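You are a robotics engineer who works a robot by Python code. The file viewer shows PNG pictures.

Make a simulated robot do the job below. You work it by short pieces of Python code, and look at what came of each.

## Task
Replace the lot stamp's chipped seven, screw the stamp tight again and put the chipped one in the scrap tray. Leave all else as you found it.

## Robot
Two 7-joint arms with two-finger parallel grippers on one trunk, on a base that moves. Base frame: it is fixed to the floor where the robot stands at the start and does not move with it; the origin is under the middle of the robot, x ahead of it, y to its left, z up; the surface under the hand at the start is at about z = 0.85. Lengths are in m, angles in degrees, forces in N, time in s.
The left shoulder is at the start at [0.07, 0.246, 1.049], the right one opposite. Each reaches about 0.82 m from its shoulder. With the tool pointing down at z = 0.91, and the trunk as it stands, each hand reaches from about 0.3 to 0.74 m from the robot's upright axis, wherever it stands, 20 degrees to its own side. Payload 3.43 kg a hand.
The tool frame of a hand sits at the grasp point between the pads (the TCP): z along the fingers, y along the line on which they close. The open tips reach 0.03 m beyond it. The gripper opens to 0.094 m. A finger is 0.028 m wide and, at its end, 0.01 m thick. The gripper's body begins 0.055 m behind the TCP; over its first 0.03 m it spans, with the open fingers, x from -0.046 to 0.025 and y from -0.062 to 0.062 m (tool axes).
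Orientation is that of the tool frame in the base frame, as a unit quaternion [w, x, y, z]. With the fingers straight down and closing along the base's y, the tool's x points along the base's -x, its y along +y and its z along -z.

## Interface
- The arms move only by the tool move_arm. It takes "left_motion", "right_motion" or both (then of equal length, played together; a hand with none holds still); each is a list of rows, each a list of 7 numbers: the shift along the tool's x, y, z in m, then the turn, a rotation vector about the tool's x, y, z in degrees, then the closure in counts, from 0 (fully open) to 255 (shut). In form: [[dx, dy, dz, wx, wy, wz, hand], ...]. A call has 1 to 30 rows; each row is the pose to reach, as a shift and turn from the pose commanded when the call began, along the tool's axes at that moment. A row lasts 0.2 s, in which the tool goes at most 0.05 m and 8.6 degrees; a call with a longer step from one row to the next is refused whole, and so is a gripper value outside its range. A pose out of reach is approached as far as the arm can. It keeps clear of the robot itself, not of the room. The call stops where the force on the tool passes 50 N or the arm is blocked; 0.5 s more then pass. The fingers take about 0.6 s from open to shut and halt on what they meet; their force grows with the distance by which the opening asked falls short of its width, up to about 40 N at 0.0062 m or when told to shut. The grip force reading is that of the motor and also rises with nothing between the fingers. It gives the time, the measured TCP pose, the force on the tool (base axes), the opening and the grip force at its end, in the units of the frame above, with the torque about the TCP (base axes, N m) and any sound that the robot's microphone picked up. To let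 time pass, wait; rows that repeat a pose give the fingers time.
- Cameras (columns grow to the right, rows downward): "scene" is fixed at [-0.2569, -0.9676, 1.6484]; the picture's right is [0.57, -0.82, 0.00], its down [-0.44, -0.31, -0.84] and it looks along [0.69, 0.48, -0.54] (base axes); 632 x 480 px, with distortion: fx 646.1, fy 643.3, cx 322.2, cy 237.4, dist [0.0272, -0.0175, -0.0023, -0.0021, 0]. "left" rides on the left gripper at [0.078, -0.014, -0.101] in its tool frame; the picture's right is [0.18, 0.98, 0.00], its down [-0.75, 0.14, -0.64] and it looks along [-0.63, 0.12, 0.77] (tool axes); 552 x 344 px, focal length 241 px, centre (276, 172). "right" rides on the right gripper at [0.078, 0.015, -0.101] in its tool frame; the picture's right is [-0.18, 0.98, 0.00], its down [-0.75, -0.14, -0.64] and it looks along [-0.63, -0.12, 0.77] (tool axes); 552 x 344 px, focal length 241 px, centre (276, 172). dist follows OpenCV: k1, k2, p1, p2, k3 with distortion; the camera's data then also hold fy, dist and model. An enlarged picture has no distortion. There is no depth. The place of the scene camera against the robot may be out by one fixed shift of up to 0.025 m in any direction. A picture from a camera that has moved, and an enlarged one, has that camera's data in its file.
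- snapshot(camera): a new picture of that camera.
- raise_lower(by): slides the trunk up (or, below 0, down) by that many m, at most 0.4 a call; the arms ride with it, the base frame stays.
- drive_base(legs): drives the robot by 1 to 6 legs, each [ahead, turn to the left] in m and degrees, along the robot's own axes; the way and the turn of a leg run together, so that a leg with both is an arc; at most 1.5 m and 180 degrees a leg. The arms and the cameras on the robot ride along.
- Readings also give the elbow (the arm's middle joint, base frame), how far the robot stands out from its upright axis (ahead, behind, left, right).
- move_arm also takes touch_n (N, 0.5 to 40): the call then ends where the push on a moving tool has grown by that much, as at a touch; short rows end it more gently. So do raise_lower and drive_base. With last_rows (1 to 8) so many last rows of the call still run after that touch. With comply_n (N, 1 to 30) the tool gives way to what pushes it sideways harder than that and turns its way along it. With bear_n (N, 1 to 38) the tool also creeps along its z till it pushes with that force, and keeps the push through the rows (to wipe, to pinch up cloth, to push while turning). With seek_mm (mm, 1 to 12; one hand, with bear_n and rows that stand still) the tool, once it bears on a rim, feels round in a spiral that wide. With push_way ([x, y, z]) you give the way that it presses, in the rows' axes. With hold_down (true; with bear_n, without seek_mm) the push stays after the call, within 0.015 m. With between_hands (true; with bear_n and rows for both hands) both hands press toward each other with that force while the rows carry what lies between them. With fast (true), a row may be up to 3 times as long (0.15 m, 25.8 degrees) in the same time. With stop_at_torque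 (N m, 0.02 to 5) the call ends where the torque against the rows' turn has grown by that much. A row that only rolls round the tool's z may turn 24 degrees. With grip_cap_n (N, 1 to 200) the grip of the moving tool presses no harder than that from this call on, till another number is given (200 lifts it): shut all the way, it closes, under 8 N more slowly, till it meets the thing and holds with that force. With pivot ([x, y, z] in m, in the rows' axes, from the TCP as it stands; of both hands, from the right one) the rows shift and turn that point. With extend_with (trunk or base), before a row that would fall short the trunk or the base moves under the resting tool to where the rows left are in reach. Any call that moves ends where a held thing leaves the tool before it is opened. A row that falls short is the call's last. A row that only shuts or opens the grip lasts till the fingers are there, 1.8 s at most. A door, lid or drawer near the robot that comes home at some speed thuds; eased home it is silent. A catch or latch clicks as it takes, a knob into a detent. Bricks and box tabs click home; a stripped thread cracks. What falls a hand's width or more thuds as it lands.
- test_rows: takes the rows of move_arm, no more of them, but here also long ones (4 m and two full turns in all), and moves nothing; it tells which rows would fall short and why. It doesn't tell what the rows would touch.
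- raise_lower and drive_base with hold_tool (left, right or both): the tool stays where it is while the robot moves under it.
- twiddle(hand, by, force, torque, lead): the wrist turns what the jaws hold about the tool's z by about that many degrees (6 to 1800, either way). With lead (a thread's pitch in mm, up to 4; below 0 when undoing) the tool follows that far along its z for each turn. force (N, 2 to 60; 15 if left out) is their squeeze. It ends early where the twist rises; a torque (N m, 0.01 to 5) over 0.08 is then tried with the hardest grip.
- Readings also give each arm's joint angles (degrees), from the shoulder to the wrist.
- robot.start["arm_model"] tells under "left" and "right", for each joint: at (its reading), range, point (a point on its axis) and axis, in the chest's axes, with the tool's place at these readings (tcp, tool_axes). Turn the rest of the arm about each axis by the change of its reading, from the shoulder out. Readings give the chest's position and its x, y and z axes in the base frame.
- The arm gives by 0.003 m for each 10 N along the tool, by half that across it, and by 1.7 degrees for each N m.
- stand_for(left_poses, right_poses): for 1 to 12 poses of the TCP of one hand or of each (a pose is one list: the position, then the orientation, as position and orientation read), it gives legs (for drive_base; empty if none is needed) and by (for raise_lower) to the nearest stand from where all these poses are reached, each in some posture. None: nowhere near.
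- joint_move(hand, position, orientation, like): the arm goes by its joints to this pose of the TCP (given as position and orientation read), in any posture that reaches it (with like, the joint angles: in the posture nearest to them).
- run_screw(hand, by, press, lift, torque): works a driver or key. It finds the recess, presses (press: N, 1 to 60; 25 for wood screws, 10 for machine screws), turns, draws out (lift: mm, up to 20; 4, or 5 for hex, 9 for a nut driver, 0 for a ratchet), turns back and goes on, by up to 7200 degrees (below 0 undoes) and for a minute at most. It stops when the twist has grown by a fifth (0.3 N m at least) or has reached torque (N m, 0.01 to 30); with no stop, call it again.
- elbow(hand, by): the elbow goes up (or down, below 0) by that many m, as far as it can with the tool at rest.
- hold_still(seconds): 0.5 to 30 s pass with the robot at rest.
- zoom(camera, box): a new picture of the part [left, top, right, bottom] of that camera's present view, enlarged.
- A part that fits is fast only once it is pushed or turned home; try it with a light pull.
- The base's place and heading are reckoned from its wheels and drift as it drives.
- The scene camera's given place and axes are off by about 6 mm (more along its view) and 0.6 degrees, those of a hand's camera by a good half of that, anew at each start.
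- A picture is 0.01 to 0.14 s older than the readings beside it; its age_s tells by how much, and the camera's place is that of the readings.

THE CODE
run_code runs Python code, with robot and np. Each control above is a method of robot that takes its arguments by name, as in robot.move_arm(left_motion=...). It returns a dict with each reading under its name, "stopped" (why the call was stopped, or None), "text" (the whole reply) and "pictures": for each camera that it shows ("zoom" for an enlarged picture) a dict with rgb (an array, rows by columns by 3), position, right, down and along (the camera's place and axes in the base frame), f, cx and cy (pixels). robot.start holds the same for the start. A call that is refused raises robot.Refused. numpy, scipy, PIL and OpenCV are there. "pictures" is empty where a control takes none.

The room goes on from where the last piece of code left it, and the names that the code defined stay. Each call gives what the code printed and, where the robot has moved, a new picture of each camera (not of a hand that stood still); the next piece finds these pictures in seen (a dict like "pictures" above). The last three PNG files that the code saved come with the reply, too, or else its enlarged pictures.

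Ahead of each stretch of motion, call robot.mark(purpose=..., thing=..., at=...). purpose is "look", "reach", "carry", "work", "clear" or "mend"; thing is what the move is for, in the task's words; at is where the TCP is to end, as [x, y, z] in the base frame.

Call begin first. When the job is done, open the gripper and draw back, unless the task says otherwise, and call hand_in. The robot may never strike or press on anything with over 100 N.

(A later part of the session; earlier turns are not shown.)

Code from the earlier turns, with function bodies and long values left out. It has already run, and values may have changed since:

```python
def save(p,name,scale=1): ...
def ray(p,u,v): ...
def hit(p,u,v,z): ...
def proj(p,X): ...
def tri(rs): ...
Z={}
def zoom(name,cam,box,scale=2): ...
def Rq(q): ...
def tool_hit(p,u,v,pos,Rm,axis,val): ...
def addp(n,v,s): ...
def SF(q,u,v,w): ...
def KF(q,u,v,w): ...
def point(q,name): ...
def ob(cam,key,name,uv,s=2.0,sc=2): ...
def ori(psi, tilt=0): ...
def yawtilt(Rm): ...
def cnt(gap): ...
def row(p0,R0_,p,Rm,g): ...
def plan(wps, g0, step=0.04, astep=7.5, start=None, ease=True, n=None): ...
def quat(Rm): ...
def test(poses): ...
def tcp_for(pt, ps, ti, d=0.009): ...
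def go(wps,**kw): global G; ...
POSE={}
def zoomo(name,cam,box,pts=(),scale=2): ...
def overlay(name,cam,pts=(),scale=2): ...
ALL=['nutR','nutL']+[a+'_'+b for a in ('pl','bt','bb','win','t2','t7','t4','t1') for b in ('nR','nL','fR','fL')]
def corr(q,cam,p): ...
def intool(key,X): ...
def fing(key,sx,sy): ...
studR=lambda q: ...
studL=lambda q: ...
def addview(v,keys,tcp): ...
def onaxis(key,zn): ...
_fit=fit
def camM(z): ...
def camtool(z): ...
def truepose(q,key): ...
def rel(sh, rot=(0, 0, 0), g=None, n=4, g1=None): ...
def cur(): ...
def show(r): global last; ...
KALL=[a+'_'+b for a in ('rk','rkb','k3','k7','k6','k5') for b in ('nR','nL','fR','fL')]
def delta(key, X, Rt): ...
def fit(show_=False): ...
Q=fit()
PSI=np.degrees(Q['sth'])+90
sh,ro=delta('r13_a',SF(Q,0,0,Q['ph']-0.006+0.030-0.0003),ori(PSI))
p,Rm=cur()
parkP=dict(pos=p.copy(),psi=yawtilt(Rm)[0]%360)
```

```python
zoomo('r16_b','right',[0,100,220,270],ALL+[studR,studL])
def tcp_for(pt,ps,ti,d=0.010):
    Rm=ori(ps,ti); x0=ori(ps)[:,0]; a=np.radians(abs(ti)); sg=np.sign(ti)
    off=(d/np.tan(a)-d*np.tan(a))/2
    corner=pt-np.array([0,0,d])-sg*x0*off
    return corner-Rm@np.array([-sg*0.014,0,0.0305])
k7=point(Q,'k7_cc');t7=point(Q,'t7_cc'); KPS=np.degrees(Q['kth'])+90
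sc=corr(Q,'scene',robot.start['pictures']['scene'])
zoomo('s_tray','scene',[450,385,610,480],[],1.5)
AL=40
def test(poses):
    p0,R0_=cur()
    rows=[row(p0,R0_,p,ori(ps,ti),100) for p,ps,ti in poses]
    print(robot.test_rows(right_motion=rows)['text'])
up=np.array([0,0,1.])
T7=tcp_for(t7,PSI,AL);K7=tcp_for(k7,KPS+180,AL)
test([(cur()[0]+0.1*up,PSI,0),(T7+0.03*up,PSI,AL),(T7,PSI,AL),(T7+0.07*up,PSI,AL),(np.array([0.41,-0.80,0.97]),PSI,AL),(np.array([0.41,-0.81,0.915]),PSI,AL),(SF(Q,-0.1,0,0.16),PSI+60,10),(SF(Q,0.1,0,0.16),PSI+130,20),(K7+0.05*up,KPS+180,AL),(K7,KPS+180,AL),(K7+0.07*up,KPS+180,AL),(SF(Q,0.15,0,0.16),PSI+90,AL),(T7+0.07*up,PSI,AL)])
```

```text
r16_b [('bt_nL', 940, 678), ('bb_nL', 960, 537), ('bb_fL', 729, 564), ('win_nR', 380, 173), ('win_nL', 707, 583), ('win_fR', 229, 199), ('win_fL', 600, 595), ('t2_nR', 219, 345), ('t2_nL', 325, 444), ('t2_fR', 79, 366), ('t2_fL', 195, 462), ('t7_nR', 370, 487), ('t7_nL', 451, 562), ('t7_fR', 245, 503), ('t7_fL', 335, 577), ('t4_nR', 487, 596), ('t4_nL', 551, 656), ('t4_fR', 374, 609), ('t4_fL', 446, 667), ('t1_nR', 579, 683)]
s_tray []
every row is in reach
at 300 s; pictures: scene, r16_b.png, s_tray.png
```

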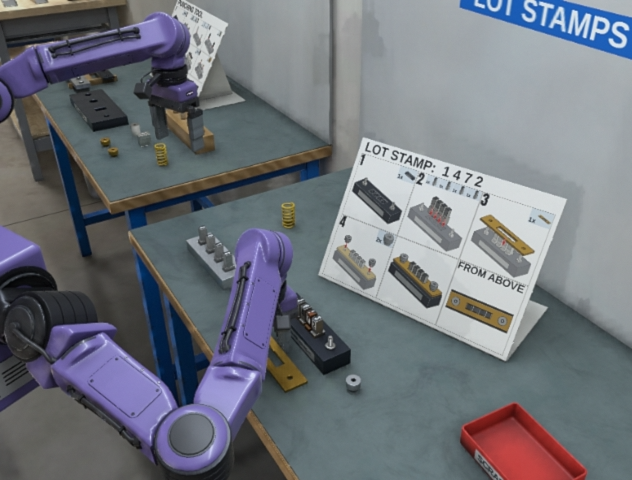

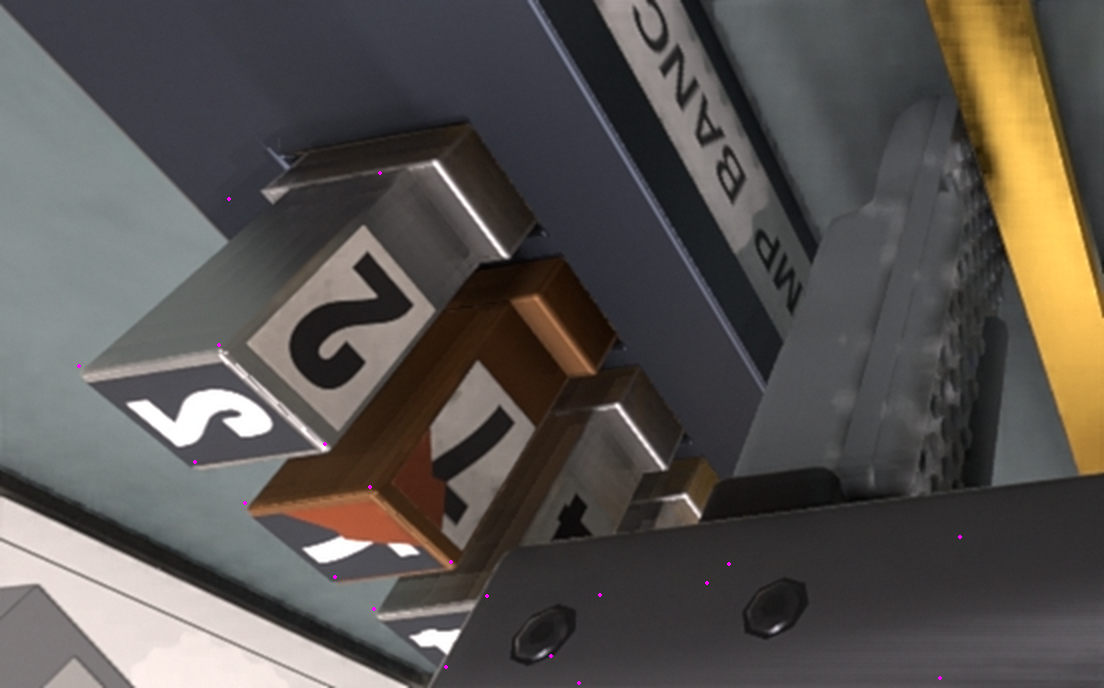

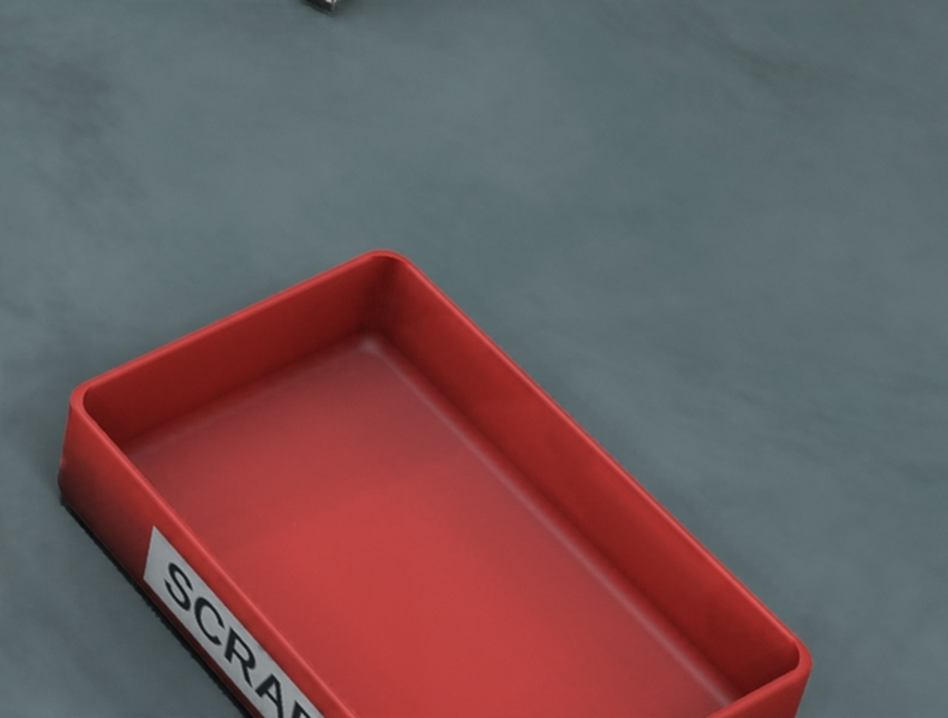

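```python
c=corr(Q,'scene',Z['s_tray']); b=hit(c,60/1.5,495/1.5,Q['z0']); print(b,[ (h,proj(c,b+h*up)*1.5) for h in (0.025,0.03,0.035,0.04)])
for uv in [(68,395),(388,245),(817,662)]: print(hit(c,uv[0]/1.5,uv[1]/1.5,Q['z0']+0.033))
addview('v16',['r16_a','r16_b'],POSE['r16_b'][0])
for n,uv in {'t2_nR':(221,350),'t2_nL':(327,450),'t2_fR':(80,378),'t2_fL':(196,468),'t7_nR':(372,491),'t7_nL':(453,568),'t7_fR':(248,512),'t7_fL':(337,582),'t4_fR':(377,617)}.items(): ob('right','r16_b',n,uv,4)
p=parkP['pos']
robot.mark(purpose='clear',thing="the stamp's cover plate",at=list(map(float,p+0.06*up)))
r=show(robot.move_arm(right_motion=[[0,0,0,0,0,0,cnt(0.054)]])); G=cnt(0.054)
zoomo('r17_a','right',[110,0,430,220],[])
robot.mark(purpose='reach',thing='chipped seven',at=list(map(float,T7)))
r=go([(p+0.025*up,PSI,0,G),(SF(Q,0.004,-0.068,0.105),PSI,12,cnt(0.046)),(SF(Q,0.012,-0.025,0.128),PSI,30,cnt(0.036)),(T7+0.028*up,PSI,AL,cnt(0.028))],step=0.03)
zoomo('r18_a','right',[195,40,365,200],ALL+[studR,studL])
```

```text
[ 0.3779 -0.7625  0.8487] [(0.025, array([ 70.8988, 429.6634])), (0.03, array([ 73.1148, 416.3786])), (0.035, array([ 75.3431, 403.0199])), (0.04, array([ 77.5839, 389.5867]))]
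[ 0.3809 -0.7593  0.8817]
[ 0.4765 -0.8063  0.8817]
[ 0.4104 -0.9387  0.8817]
t 300.3 pos [ 0.3592 -0.3977  0.8804] yaw/tilt/roll [67.41 -0.32  0.06] F [-0.5, -0.3, 0.2] T [-0.02, -0.02, -0.01] gap 0.0535 grip 0.5 stopped None
  joints [148.5, 104.5, 40.9, 128.6, -46.5, -131.3, 9.9]
   ["right joints allow a turn about the tool's z of: [170.0, -200.0]"]
r17_a []
t 302.7 pos [ 0.4386 -0.4264  0.967 ] yaw/tilt/roll [67.2  40.1  -0.34] F [0.0, 1.0, -0.4] T [-0.01, -0.03, -0.01] gap 0.028 grip 0.1 stopped None
  joints [142.0, 56.0, 37.3, 105.7, -30.2, -145.4, 23.4]
   ["right joints allow a turn about the tool's z of: [220.0, -210.0]"]
r18_a [('nutR', 531, 131), ('pl_nR', 636, 36), ('pl_fR', 421, 81), ('bt_nR', 667, 61), ('bt_fR', 406, 114), ('bb_nR', 666, 128), ('bb_fR', 440, 173), ('win_nR', 613, 332), ('win_fR', 523, 347), ('t2_nR', 598, 314), ('t2_nL', 609, 390), ('t2_fR', 518, 328), ('t2_fL', 529, 404), ('t7_nR', 615, 428), ('t7_nL', 626, 504), ('t7_fR', 534, 441), ('t7_fL', 545, 517), ('t4_nR', 632, 542), ('t4_nL', 643, 618), ('t4_fR', 550, 554), ('t4_fL', 562, 630), ('t1_nR', 648, 656), ('t1_fR', 567, 667), ('.', 537, 149)]
at 303 s; pictures: scene, right, r17_a.png, r18_a.png
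```

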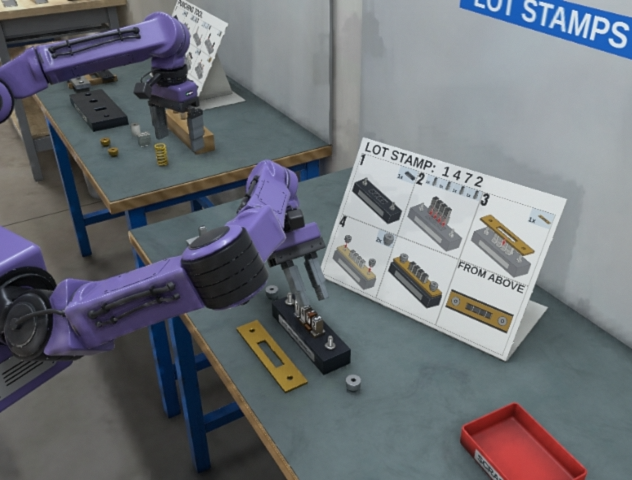

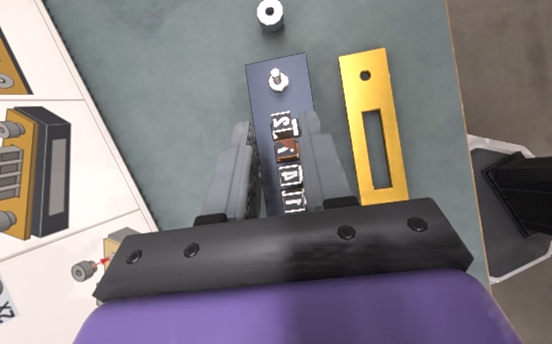

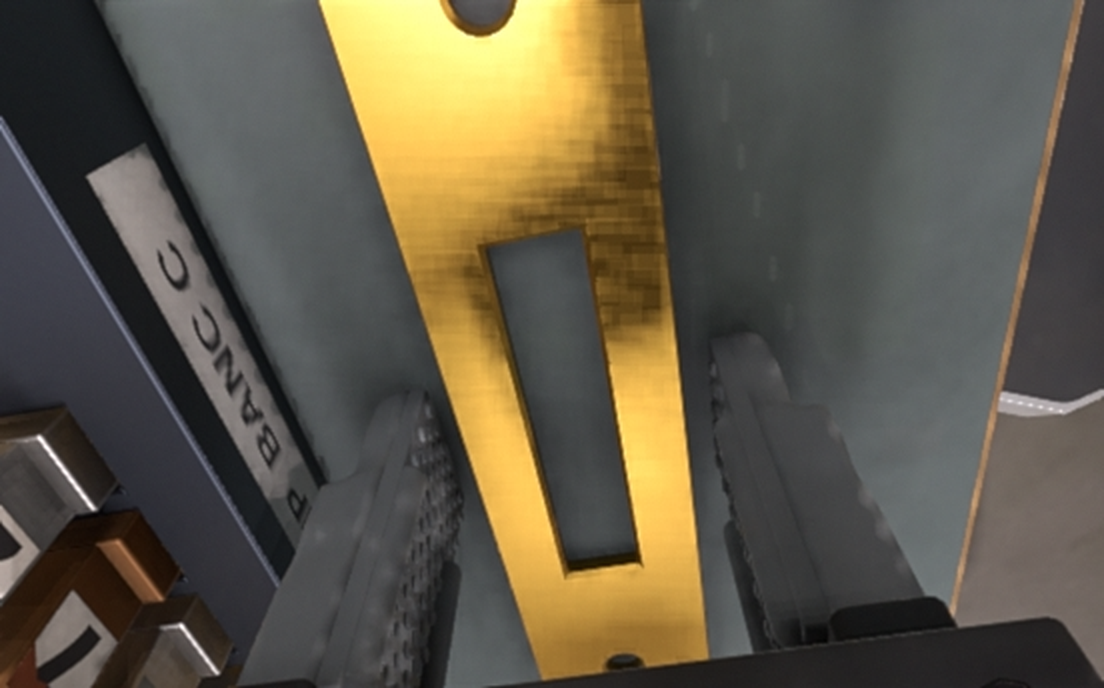

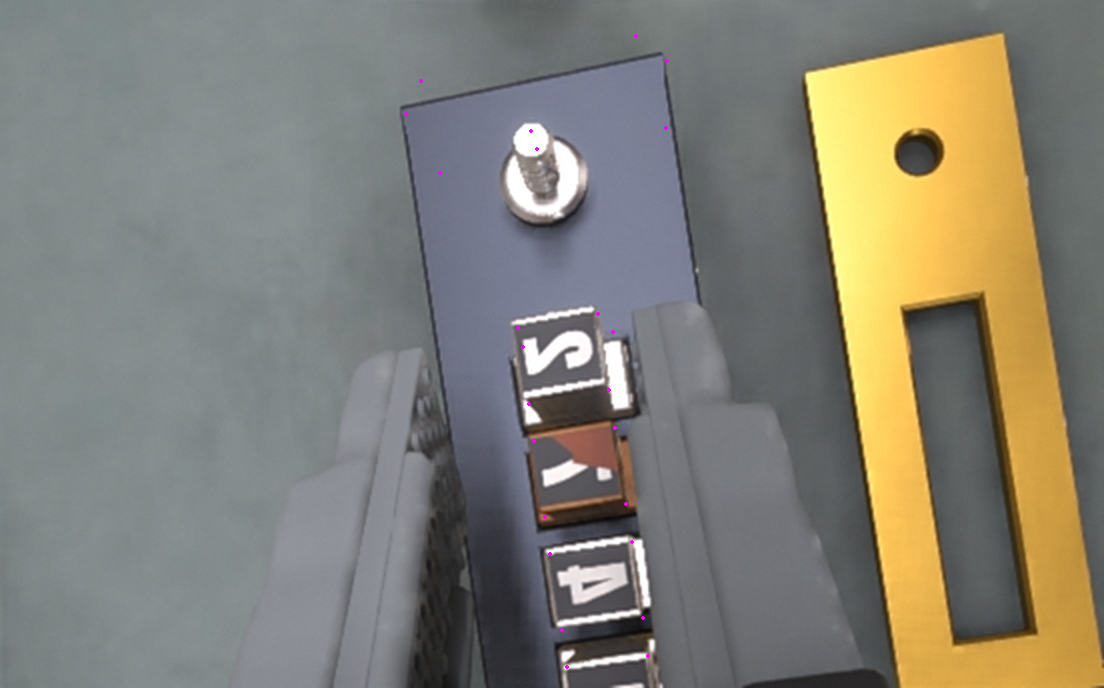

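```python
addview('v18',['r18_a'],POSE['r18_a'][0])
for n,uv in {'bt_nR':(663,53),'bt_fR':(401,107),'t2_nR':(594,307),'t2_nL':(605,383),'t2_fR':(513,321),'t2_fL':(524,397),'t7_nR':(611,421),'t7_nL':(622,497),'t7_fR':(529,435),'t7_fL':(540,511),'t4_nR':(628,535),'t4_nL':(639,612),'t4_fR':(546,549),'t4_fL':(557,625),'t1_nR':(645,650),'t1_fR':(563,662)}.items(): ob('right','r18_a',n,uv,2)
ob('right','r18_a',studR,(531,140),2)
addp('px',0.36,0.01);addp('py',-0.398,0.01);addp('pth',Q['sth'],0.1)
def PF(q,u,v,w):
    t=q['pth']; ev=np.array([np.cos(t),np.sin(t),0]); eu=np.array([-np.sin(t),np.cos(t),0])
    return np.array([q['px'],q['py'],q['z0']])+u*eu+v*ev+np.array([0,0,w])
def pw_(su,sv): return lambda q:PF(q,su*q['wl'],sv*q['ww'],0.006)
def pc_(su,sv): return lambda q:PF(q,su*q['pl'],sv*q['pw'],0.006)
for f,uv in [(pc_(-1,1),(806,72)),(pc_(-1,-1),(1003,33)),(pw_(-1,1),(902,306)),(pw_(-1,-1),(984,292)),(pw_(1,1),(954,645)),(pw_(1,-1),(1037,633))]: ob('right','r18_a',f,uv,2)
Q=fit()
PSI=np.degrees(Q['sth'])+90; t7=point(Q,'t7_cc'); T7=tcp_for(t7,PSI,AL)
print(Q['px'],Q['py'],np.degrees(Q['pth']),Q['z0'],truepose(Q,'r18_a')[0])
sh,ro=delta('r18_a',T7,ori(PSI,AL)); print(sh,ro, truepose(Q,'r18_a')[1]@sh)
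rows=rel(sh,ro,n=4,g1=cnt(0.023)); rows+=[rows[-1]]
r=show(robot.move_arm(right_motion=rows)); G=cnt(0.023)
zoomo('r19_a','right',[195,60,365,200],ALL+[studR,studL])
zoomo('s19','scene',[270,275,360,355],[],1.5)
```

```text
rms 0.48886538313140954
  big s0_stamp win_nL [-2.0521 -2.7183]
  big r0_rack k6_nR [2.5199 0.0455]

0.35899733365860254 -0.3993366677705487 -22.58348091993152 0.8490571646177243 [ 0.4393 -0.4271  0.968 ]
[-0.0151  0.0018  0.0224] [-0.0861 -0.1037 -0.2462] [-0.0027 -0.002  -0.0269]
t 304.1 pos [ 0.4333 -0.4303  0.9419] yaw/tilt/roll [66.95 39.86  0.15] F [0.4, 0.2, 0.1] T [0.02, 0.01, -0.02] gap 0.0238 grip 0.0 stopped None
  joints [140.4, 57.0, 35.8, 106.9, -35.1, -140.4, 20.9]
   ["right joints allow a turn about the tool's z of: [220.0, -210.0]"]
r19_a [('bb_nR', 670, 6), ('bb_fR', 381, 63), ('win_nR', 600, 265), ('win_fR', 482, 285), ('t2_nR', 578, 239), ('t2_nL', 593, 342), ('t2_fR', 470, 259), ('t2_fL', 485, 360), ('t7_nR', 601, 392), ('t7_nL', 616, 495), ('t7_fR', 492, 410), ('t7_fL', 507, 511), ('t4_nR', 623, 545), ('t4_nL', 639, 648), ('t4_fR', 515, 562), ('t4_fL', 530, 663), ('.', 497, 20)]
s19 []
at 304 s; pictures: scene, right, r19_a.png, s19.png
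```

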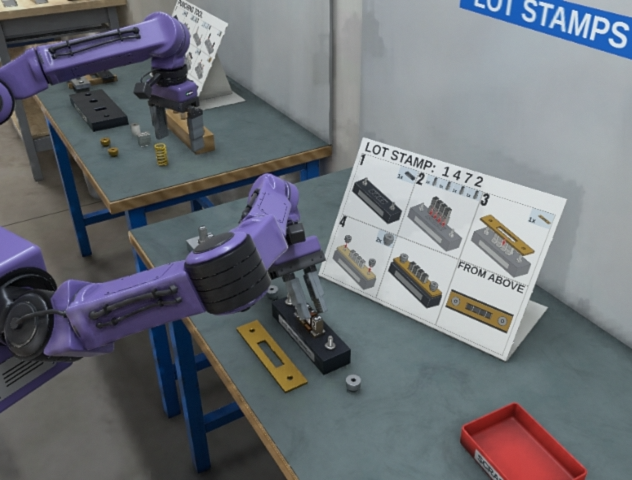

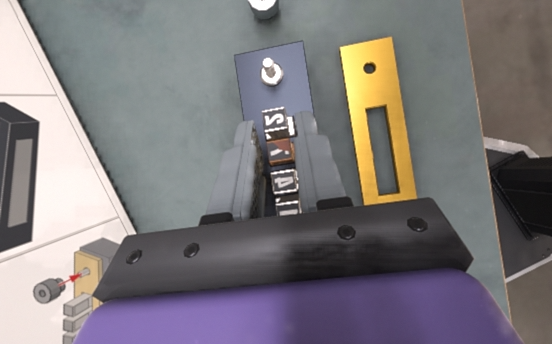

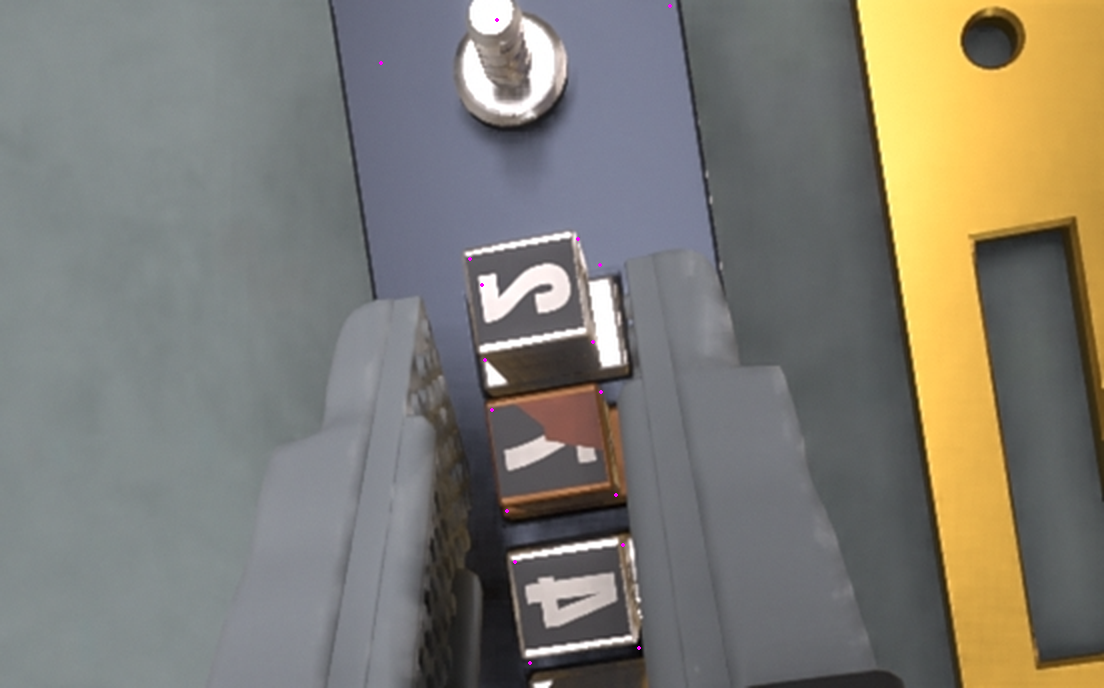

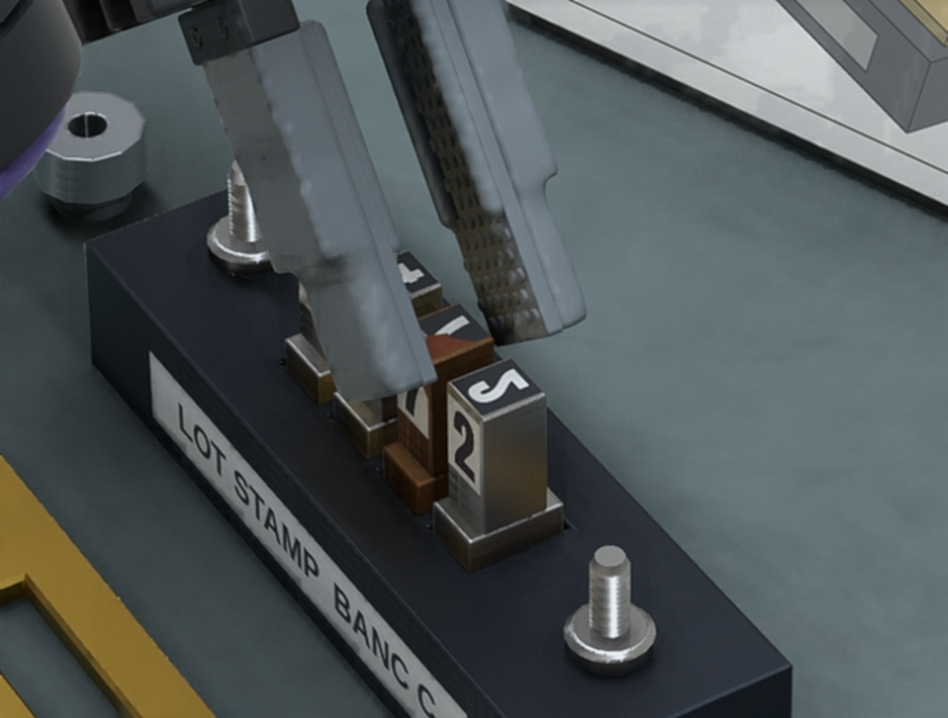

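```python
addview('v19',['r19_a'],POSE['r19_a'][0])
for n,uv in {'t2_nR':(574,232),'t2_nL':(589,335),'t2_fR':(465,252),'t2_fL':(480,353),'t7_nR':(597,385),'t7_nL':(612,488),'t7_fR':(487,403),'t7_fL':(502,505),'t4_nR':(619,538),'t4_nL':(635,642),'t4_fR':(510,555),'t4_fL':(525,658)}.items(): ob('right','r19_a',n,uv,2)
ob('right','r19_a',studR,(492,13),3)
for f,uv in [(pw_(-1,1),(970,235)),(pw_(-1,-1),(1075,217)),(pw_(1,1),(1037,668))]: ob('right','r19_a',f,uv,2)
for n,uv in {'t2_nR':(482,419),'t2_nL':(447,383),'t2_fR':(546,393),'t2_fL':(510,359),'bt_fR':(793,665),'bt_nL':(86,243),'bb_nL':(92,362)}.items(): ob('scene','s19',n,uv,2,1.5)
ob('scene','s19',studR,(609,556),2,1.5)
Q=fit()
overlay('s19','scene',[fing('r19_a',sx,sy) for sx in(1,-1) for sy in (1,-1)]+['t7_cc'],1.5)
def SFinv(X):
    t=Q['sth']; d=X-np.array([Q['sx'],Q['sy'],Q['z0']]); return np.array([d@[-np.sin(t),np.cos(t),0],d@[np.cos(t),np.sin(t),0],d[2]])
for sx in (1,-1):
    for sy in (1,-1): print(sx,sy,SFinv(fing('r19_a',sx,sy)(Q))*1000)
PSI=np.degrees(Q['sth'])+90; t7=point(Q,'t7_cc'); T7=tcp_for(t7,PSI,AL)
sh,ro=delta('r19_a',T7,ori(PSI,AL)); print(sh,ro, truepose(Q,'r19_a')[1]@sh, Q['th'])
```

```text
rms 0.4915271004829107
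  big s0_stamp win_nL [-1.8745 -2.7473]
  big r0_rack k6_nR [2.5249 0.0185]

s19 [('.', 436, 376), ('.', 547, 333), ('.', 384, 386), ('.', 492, 344), ('t7_cc', 443, 333)]
1 1 [-29.8488 -13.1948  78.6338]
1 -1 [-29.9458  12.0797  78.5536]
-1 1 [ -8.6291 -13.1694  60.9601]
-1 -1 [-8.7262 12.1051 60.8799]
[-0.0011 -0.0004 -0.0002] [ 0.2807  0.2095 -0.0522] [ 0.0007  0.0007 -0.0006] 0.06973749053977418
at 304 s; pictures: s19.png
```

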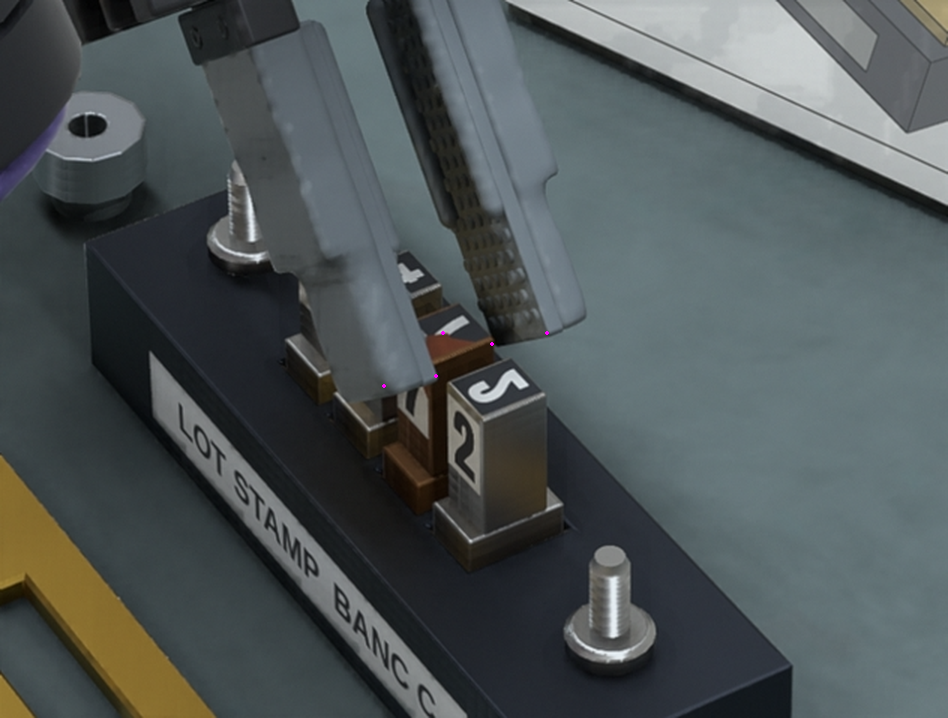

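```python
r=show(robot.move_arm(right_motion=[[*map(float,sh),*map(float,ro),cnt(0.019)],[*map(float,sh),*map(float,ro),255]])); G=255
zoomo('r20_a','right',[195,60,365,200],ALL+[studR,studL])
grip7=cur()
def wrows(dirw,ds,g=None):
    Rm=cur()[1]; t=Rm.T@np.array(dirw,float); g=G if g is None else g
    return [[*map(float,t*d),0,0,0,float(g)] for d in ds]
robot.mark(purpose='carry',thing='chipped seven, to the scrap tray',at=[0.41,-0.81,0.92])
r=show(robot.move_arm(right_motion=wrows(up,[0.003,0.008,0.013,0.018,0.023,0.028,0.033]),touch_n=10))
zoomo('r21_a','right',[195,60,365,200],ALL+[studR,studL])
zoomo('s21','scene',[270,270,360,350],[],1.5)
```

```text
t 304.8 pos [ 0.4353 -0.4291  0.9423] yaw/tilt/roll [67.56 40.19 -0.14] F [-0.8, 0.2, 1.6] T [-0.03, 0.09, 0.01] gap 0.014 grip 40.2 stopped None
  joints [140.2, 56.9, 36.0, 107.1, -35.7, -140.3, 20.8]
   ["right joints allow a turn about the tool's z of: [220.0, -210.0]"]
r20_a [('bb_nR', 680, 6), ('bb_fR', 391, 61), ('win_nR', 608, 261), ('win_fR', 490, 281), ('t2_nR', 586, 234), ('t2_nL', 600, 336), ('t2_fR', 478, 253), ('t2_fL', 492, 354), ('t7_nR', 607, 387), ('t7_nL', 621, 489), ('t7_fR', 499, 404), ('t7_fL', 513, 505), ('t4_nR', 628, 540), ('t4_nL', 643, 642), ('t4_fR', 520, 555), ('t4_fL', 534, 656), ('.', 507, 17)]
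t 306.8 pos [ 0.4345 -0.4295  0.9737] yaw/tilt/roll [67.44 40.15 -0.08] F [-0.3, 0.1, -1.1] T [0.01, 0.0, 0.03] gap 0.014 grip 40.2 stopped None
  joints [145.8, 54.7, 33.6, 106.1, -30.4, -142.8, 20.2]
   ["right joints allow a turn about the tool's z of: [220.0, -210.0]"]
r21_a [('nutR', 522, 80), ('pl_fR', 399, 20), ('bt_fR', 383, 55), ('bb_nR', 675, 70), ('bb_fR', 420, 118), ('win_nR', 614, 303), ('win_fR', 513, 320), ('t2_nR', 596, 286), ('t2_nL', 608, 371), ('t2_fR', 506, 301), ('t2_fL', 518, 385), ('t7_nR', 614, 413), ('t7_nL', 626, 498), ('t7_fR', 523, 427), ('t7_fL', 535, 511), ('t4_nR', 632, 540), ('t4_nL', 644, 626), ('t4_fR', 541, 553), ('t4_fL', 553, 638), ('t1_nR', 650, 668), ('t1_fR', 559, 680), ('.', 528, 98)]
s21 []
at 307 s; pictures: scene, right, r20_a.png, r21_a.png, s21.png
```

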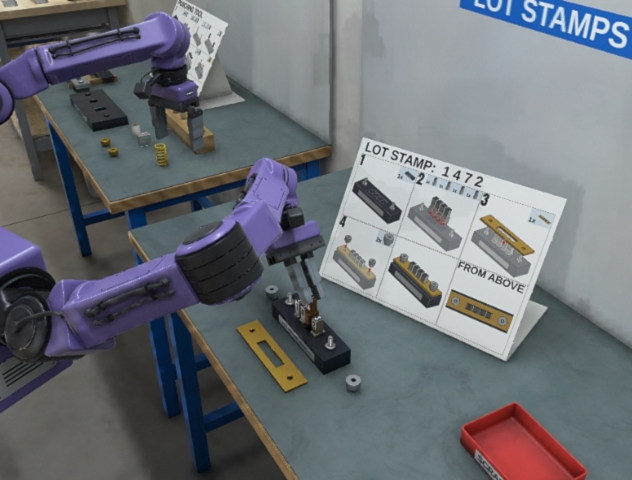

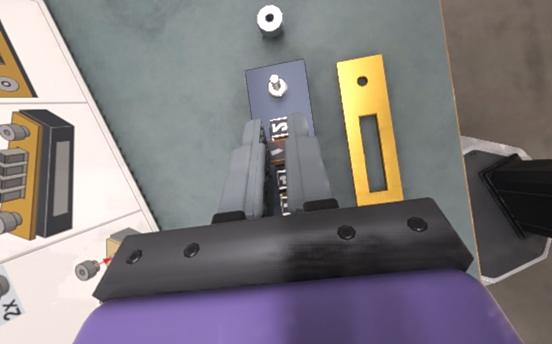

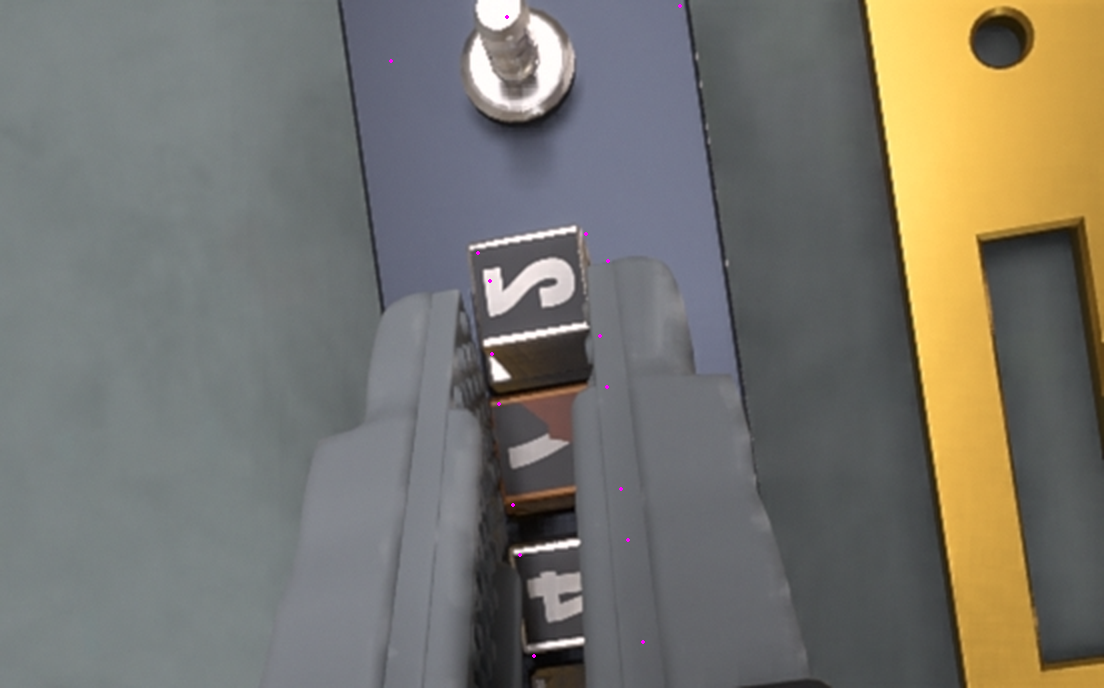

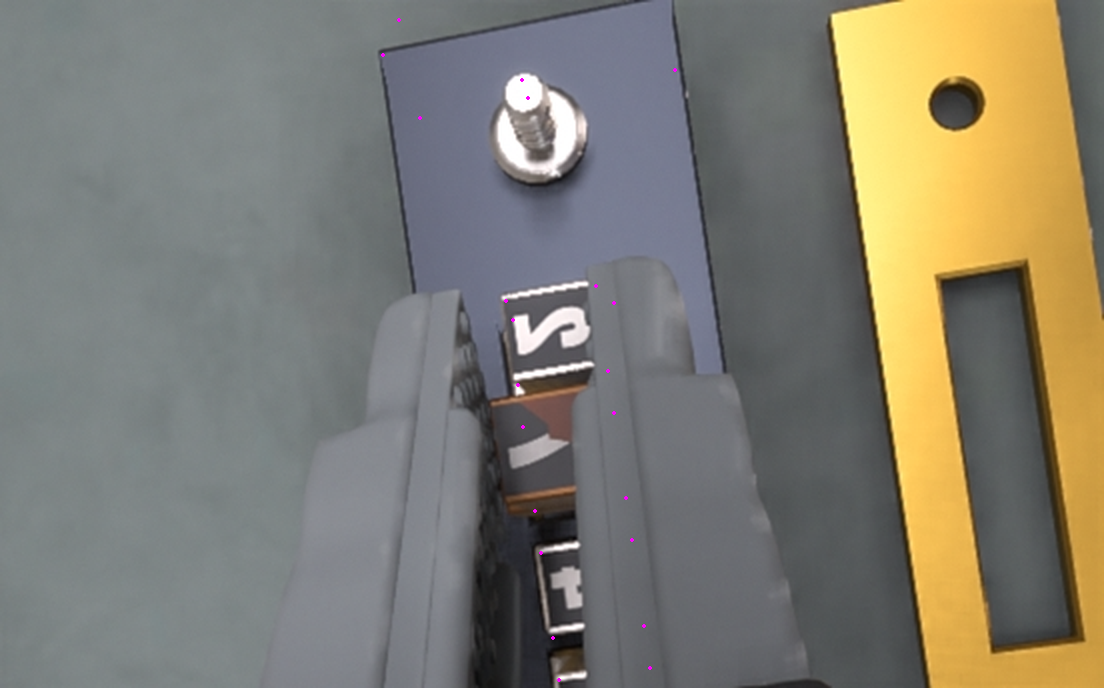

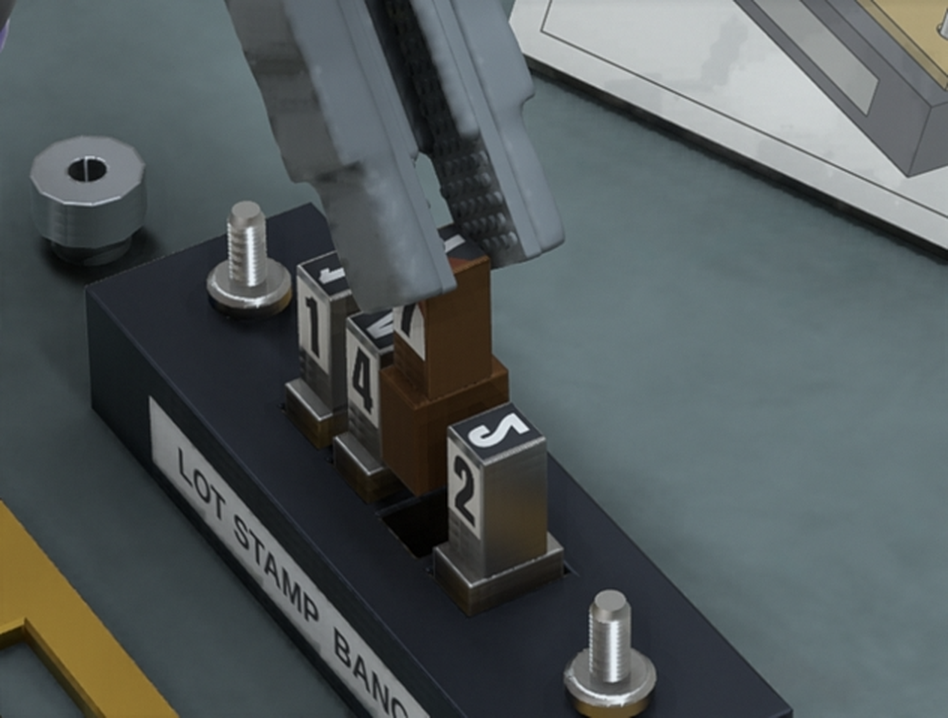

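```python
p,Rm=cur()
TT=tcp_for(np.array([0.403,-0.832,Q['z0']+0.003+0.054]),PSI,AL); print(TT)
robot.mark(purpose='carry',thing='chipped seven, to the scrap tray',at=list(map(float,TT)))
mid=p+(TT-p)*0.15; mid[2]=p[2]+0.045
mid2=p+(TT-p)*0.85; mid2[2]=TT[2]+0.068
wp=[(p+0.03*up,PSI,AL,255),(mid,PSI,AL,255),(mid2,PSI,AL,255),(TT+0.035*up,PSI,AL,255),(TT+0.007*up,PSI,AL,255)]
print(robot.test_rows(right_motion=plan(wp,255,step=0.035))['text'])
r=go(wp,step=0.035)
r=show(robot.move_arm(right_motion=wrows(-up,[0.002,0.004,0.006,0.008,0.010,0.012,0.014]),touch_n=3))
zoomo('s22','scene',[450,350,622,480],[],1.5)
```

```text
[ 0.4071 -0.8222  0.9286]
every row is in reach
t 310.5 pos [ 0.406  -0.8227  0.9366] yaw/tilt/roll [66.99 39.91  0.06] F [0.2, 0.0, -1.6] T [0.01, 0.03, 0.0] gap 0.014 grip 39.9 stopped None
  joints [123.5, 69.2, 40.3, 43.1, -79.2, -97.9, -64.5]
   ["right joints allow a turn about the tool's z of: [230.0, -100.0]"]
t 312.2 pos [ 0.4073 -0.823   0.93  ] yaw/tilt/roll [66.99 39.91  0.06] F [0.1, 0.0, -1.0] T [0.01, -0.03, 0.0] gap 0.014 grip 39.8 stopped stopped in row 6 (right hand): the force on the tool changed by as much as was asked; the commanded pose now lies on the row's line, as far along as the tool got
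  joints [122.5, 68.8, 40.0, 42.7, -78.7, -96.9, -64.7]
   ["right joints allow a turn about the tool's z of: [240.0, -100.0]"]
s22 []
at 312 s; pictures: scene, right, s22.png
```

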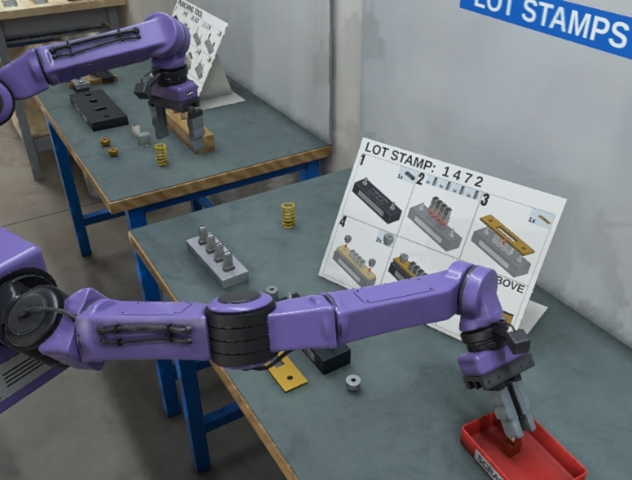

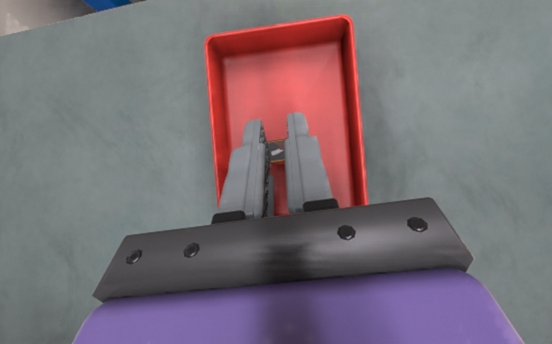

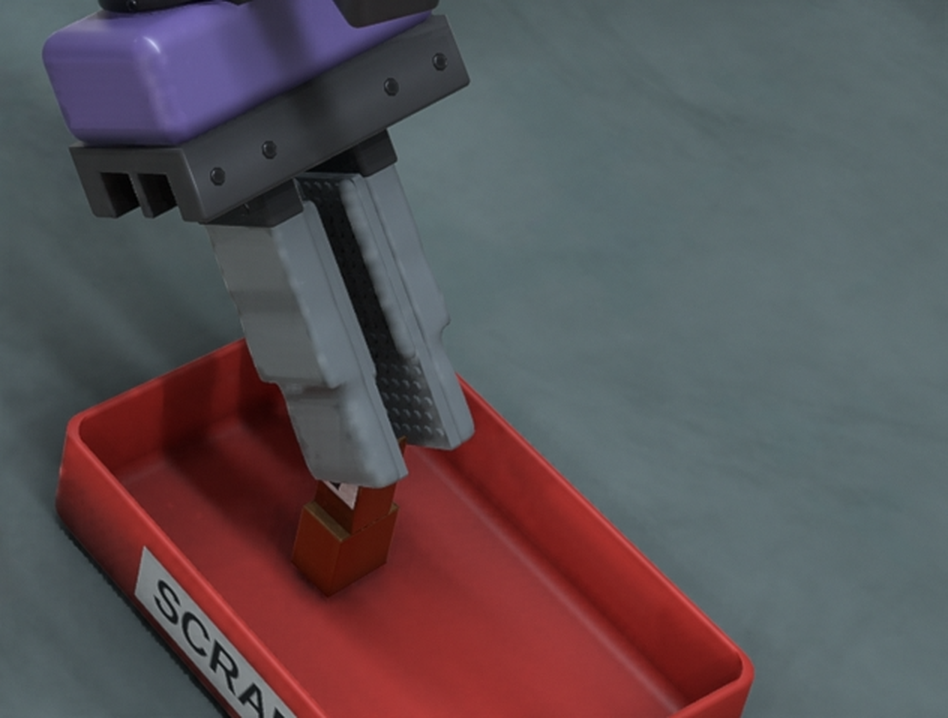

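```python
p,Rm=cur()
robot.mark(purpose='clear',thing='chipped seven',at=list(map(float,p+0.05*up)))
r=show(robot.move_arm(right_motion=[[0,0,0,0,0,0,cnt(0.028)]])); G=cnt(0.028)
k7=point(Q,'k7_cc'); KPS=np.degrees(Q['kth'])+90; K7=tcp_for(k7,KPS+180,AL)
wp=[(p+0.03*up,PSI,AL,G),(np.array([0.412,-0.72,0.995]),PSI+22,AL,G),(np.array([0.445,-0.42,1.005]),PSI+105,AL-5,G),(K7+np.array([-0.012,-0.04,0.055]),KPS+168,AL,G),(K7+0.028*up,KPS+180,AL,G)]
rows=plan(wp,G,step=0.042,astep=7.8); print(len(rows))
t=robot.test_rows(right_motion=rows[:30])['text']; print(t)
if len(rows)<=30 and 'every row is in reach' in t:
    robot.mark(purpose='reach',thing='spare seven in the rack',at=list(map(float,K7)))
    r=show(robot.move_arm(right_motion=rows))
    zoomo('r23_a','right',[185,20,385,205],KALL)
```

```text
t 312.7 pos [ 0.4057 -0.8216  0.9289] yaw/tilt/roll [66.99 39.91  0.06] F [0.0, 0.1, 0.4] T [0.01, -0.04, -0.02] gap 0.0284 grip 0.0 stopped None
  joints [122.7, 69.0, 39.9, 43.0, -78.9, -97.0, -64.5]
   ["right joints allow a turn about the tool's z of: [240.0, -100.0]"]
30
right hand would fall short: row 30 (row 30: the arm would meet the other arm; short by 0.008 m and 203.0 degrees; another posture of the arm reaches the last pose; with extend_with the robot looks for a place from which the rows are in reach)
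at 313 s; pictures: scene, right
```

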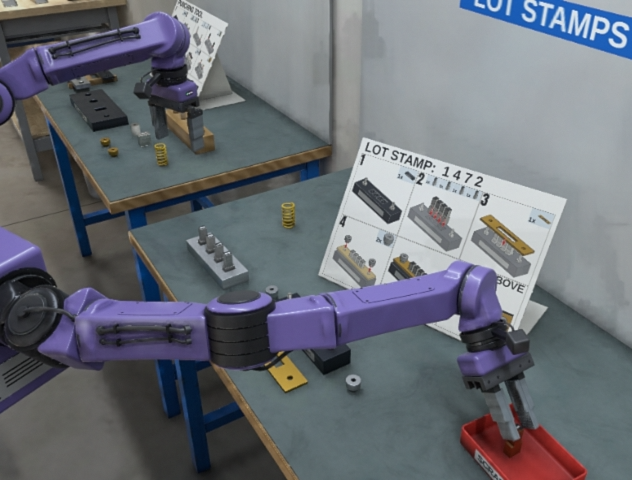

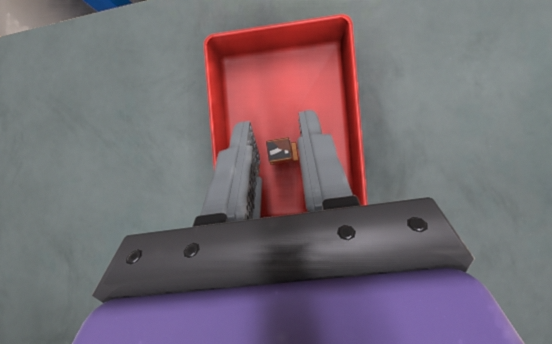

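```python
def unwrap(rows):
    out=[];prev=np.zeros(3)
    for r_ in rows:
        v=np.array(r_[3:6]);n=np.linalg.norm(v)
        if n>1e-6:
            alt=v/n*(n-360)
            if np.linalg.norm(alt-prev)<np.linalg.norm(v-prev): v=alt
        prev=v; out.append(r_[:3]+list(map(float,v))+[r_[6]])
    return out
_plan=plan
def plan(*a,**k): return unwrap(_plan(*a,**k))
print(np.array(rows[-3:]))
rows=plan(wp,G,step=0.042,astep=7.8); print(len(rows)); print(np.array(rows[-3:]))
t=robot.test_rows(right_motion=rows[:30])['text']; print(t)
```

```text
[[  -0.4376    0.1706   -0.4418  111.0076   -0.0212 -132.5117  179.2038]
 [  -0.4651    0.173    -0.4439  115.1826   -0.0301 -137.4927  179.2038]
 [  -0.4781    0.1739   -0.4442 -114.1218    0.0335  136.2252  179.2038]]
30
[[  -0.4376    0.1706   -0.4418  111.0076   -0.0212 -132.5117  179.2038]
 [  -0.4651    0.173    -0.4439  115.1826   -0.0301 -137.4927  179.2038]
 [  -0.4781    0.1739   -0.4442  117.0621   -0.0343 -139.7349  179.2038]]
every row is in reach
at 313 s; pictures: scene
```

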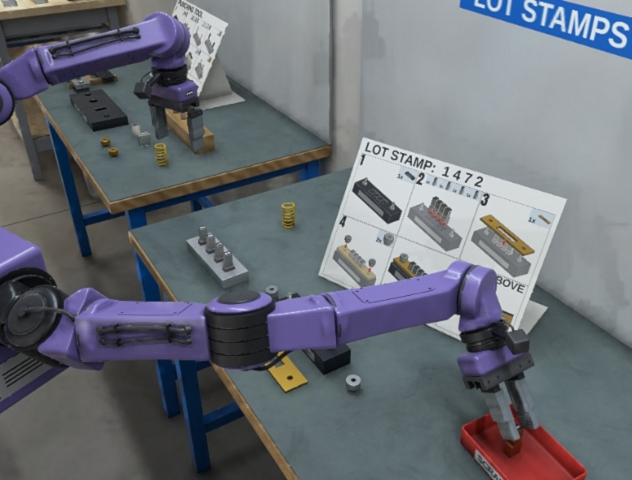

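```python
robot.mark(purpose='reach',thing='spare seven in the rack',at=list(map(float,K7)))
r=show(robot.move_arm(right_motion=rows))
zoomo('r23_a','right',[185,20,385,205],KALL)
```

```text
t 319.7 pos [ 0.4993 -0.1549  0.9606] yaw/tilt/roll [-110.73   39.95    0.01] F [0.2, 0.3, -0.3] T [-0.05, -0.01, -0.02] gap 0.0284 grip 0.1 stopped None
  joints [59.5, 57.4, 135.9, 114.0, -57.0, -90.9, -172.5]
   ["right joints allow a turn about the tool's z of: [360.0, 0.0]"]
r23_a [('rk_nL', 371, 87), ('rk_fL', 611, 35), ('rkb_nL', 397, 136), ('rkb_fL', 612, 92), ('k3_nL', 530, 669), ('k3_fL', 601, 659), ('k7_nR', 510, 536), ('k7_nL', 500, 470), ('k7_fR', 581, 526), ('k7_fL', 571, 459), ('k6_nR', 481, 339), ('k6_nL', 471, 273), ('k6_fR', 551, 326), ('k6_fL', 542, 260), ('k5_nR', 452, 141), ('k5_nL', 442, 76), ('k5_fR', 522, 127), ('k5_fL', 512, 61)]
at 320 s; pictures: scene, right, r23_a.png
```

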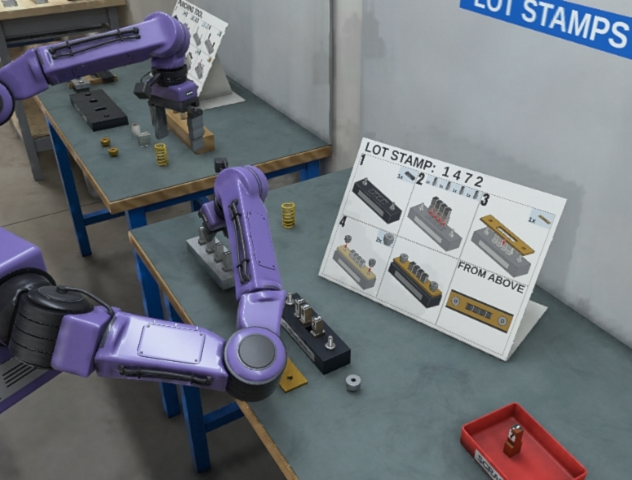

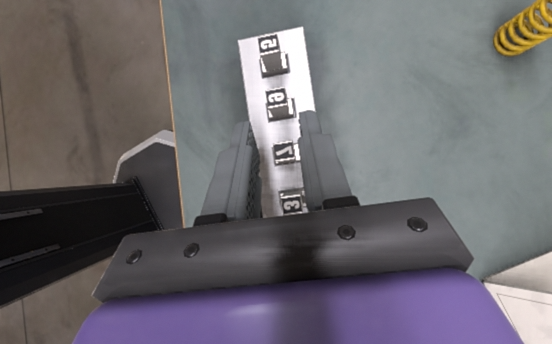

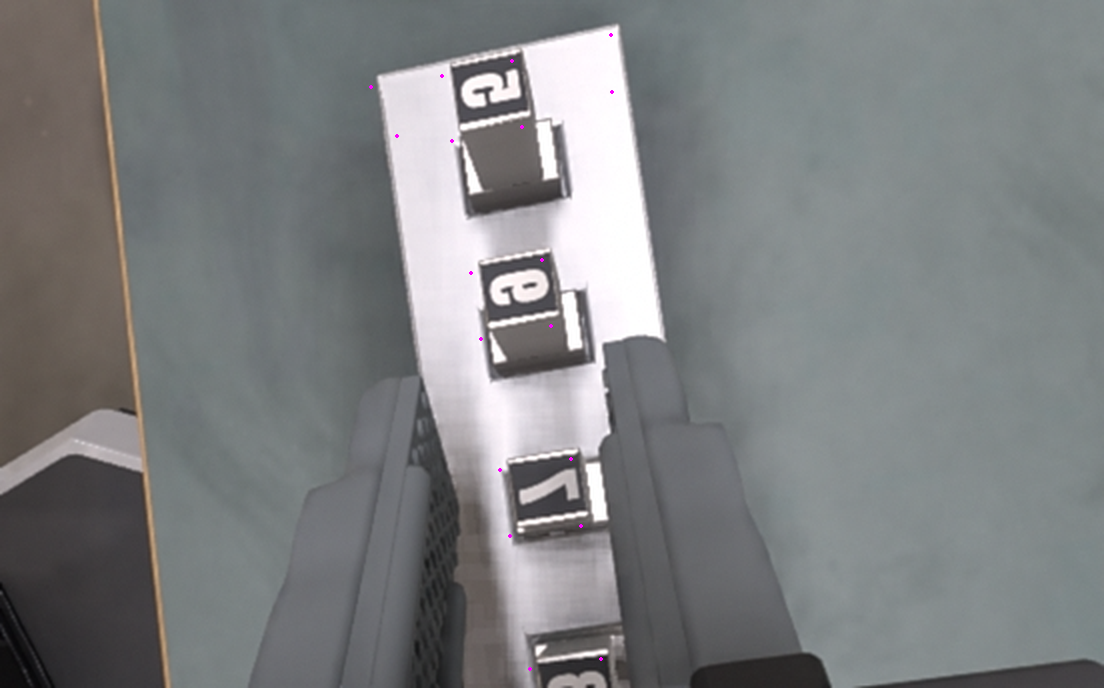

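```python
addview('v20',['r20_a'],POSE['r20_a'][0]);addview('v23',['r23_a'],POSE['r23_a'][0])
for n,uv in {'t2_nR':(578,226),'t2_fR':(470,245),'t2_fL':(484,347),'t4_fR':(511,548),'t4_fL':(525,652)}.items(): ob('right','r20_a',n,uv,2)
ob('right','r20_a',studR,(499,10),3)
for f,uv in [(pw_(-1,1),(977,235)),(pw_(-1,-1),(1083,218)),(pw_(1,1),(1042,670))]: ob('right','r20_a',f,uv,2)
for n,uv in {'rk_nL':(377,76),'rk_fL':(619,25),'k7_nR':(517,526),'k7_nL':(508,460),'k7_fR':(589,515),'k7_fL':(579,449),'k6_nR':(489,329),'k6_nL':(479,262),'k6_fR':(560,315),'k6_fL':(551,249),'k5_nR':(460,130),'k5_nL':(451,64),'k5_fR':(531,116),'k5_fL':(521,49)}.items(): ob('right','r23_a',n,uv,2)
Q=fit()
PSI=np.degrees(Q['sth'])+90; t7=point(Q,'t7_cc'); k7=point(Q,'k7_cc'); KPS=np.degrees(Q['kth'])+90; K7=tcp_for(k7,KPS+180,AL)
print('old 7 in tool',intool('r20_a',t7), 'nominal',ori(PSI,AL).T@(t7-tcp_for(t7,PSI,AL)))
sh,ro=delta('r23_a',K7,ori(KPS+180,AL)); print(sh,ro, truepose(Q,'r23_a')[1]@sh)
rows=rel(sh,ro,n=4,g1=cnt(0.023)); rows+=[rows[-1]]
r=show(robot.move_arm(right_motion=rows)); G=cnt(0.023)
zoomo('r24_a','right',[195,60,365,200],KALL)
```

```text
rms 0.4819214057777463
  big s0_stamp win_nL [-1.8902 -2.7429]
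  big r0_rack k6_nR [2.5145 0.0217]

old 7 in tool [-0.0067 -0.0001  0.0241] nominal [-0.0062 -0.      0.024 ]
[-0.0159  0.0005  0.0196] [-0.0322  0.0676  0.0201] [ 0.0006  0.0002 -0.0253]
t 321.5 pos [ 0.4983 -0.1539  0.936 ] yaw/tilt/roll [-110.73   39.95    0.01] F [-0.2, -0.5, -0.2] T [-0.01, 0.02, -0.02] gap 0.0228 grip 0.1 stopped None
  joints [49.4, 53.8, 143.8, 114.8, -61.5, -93.8, -172.5]
   ["right joints allow a turn about the tool's z of: [360.0, 0.0]"]
r24_a [('k3_fL', 653, 685), ('k7_nR', 514, 495), ('k7_nL', 500, 393), ('k7_fR', 624, 479), ('k7_fL', 609, 376), ('k6_nR', 471, 190), ('k6_nL', 456, 89), ('k6_fR', 579, 171), ('k6_fL', 565, 68)]
at 322 s; pictures: scene, right, r24_a.png
```

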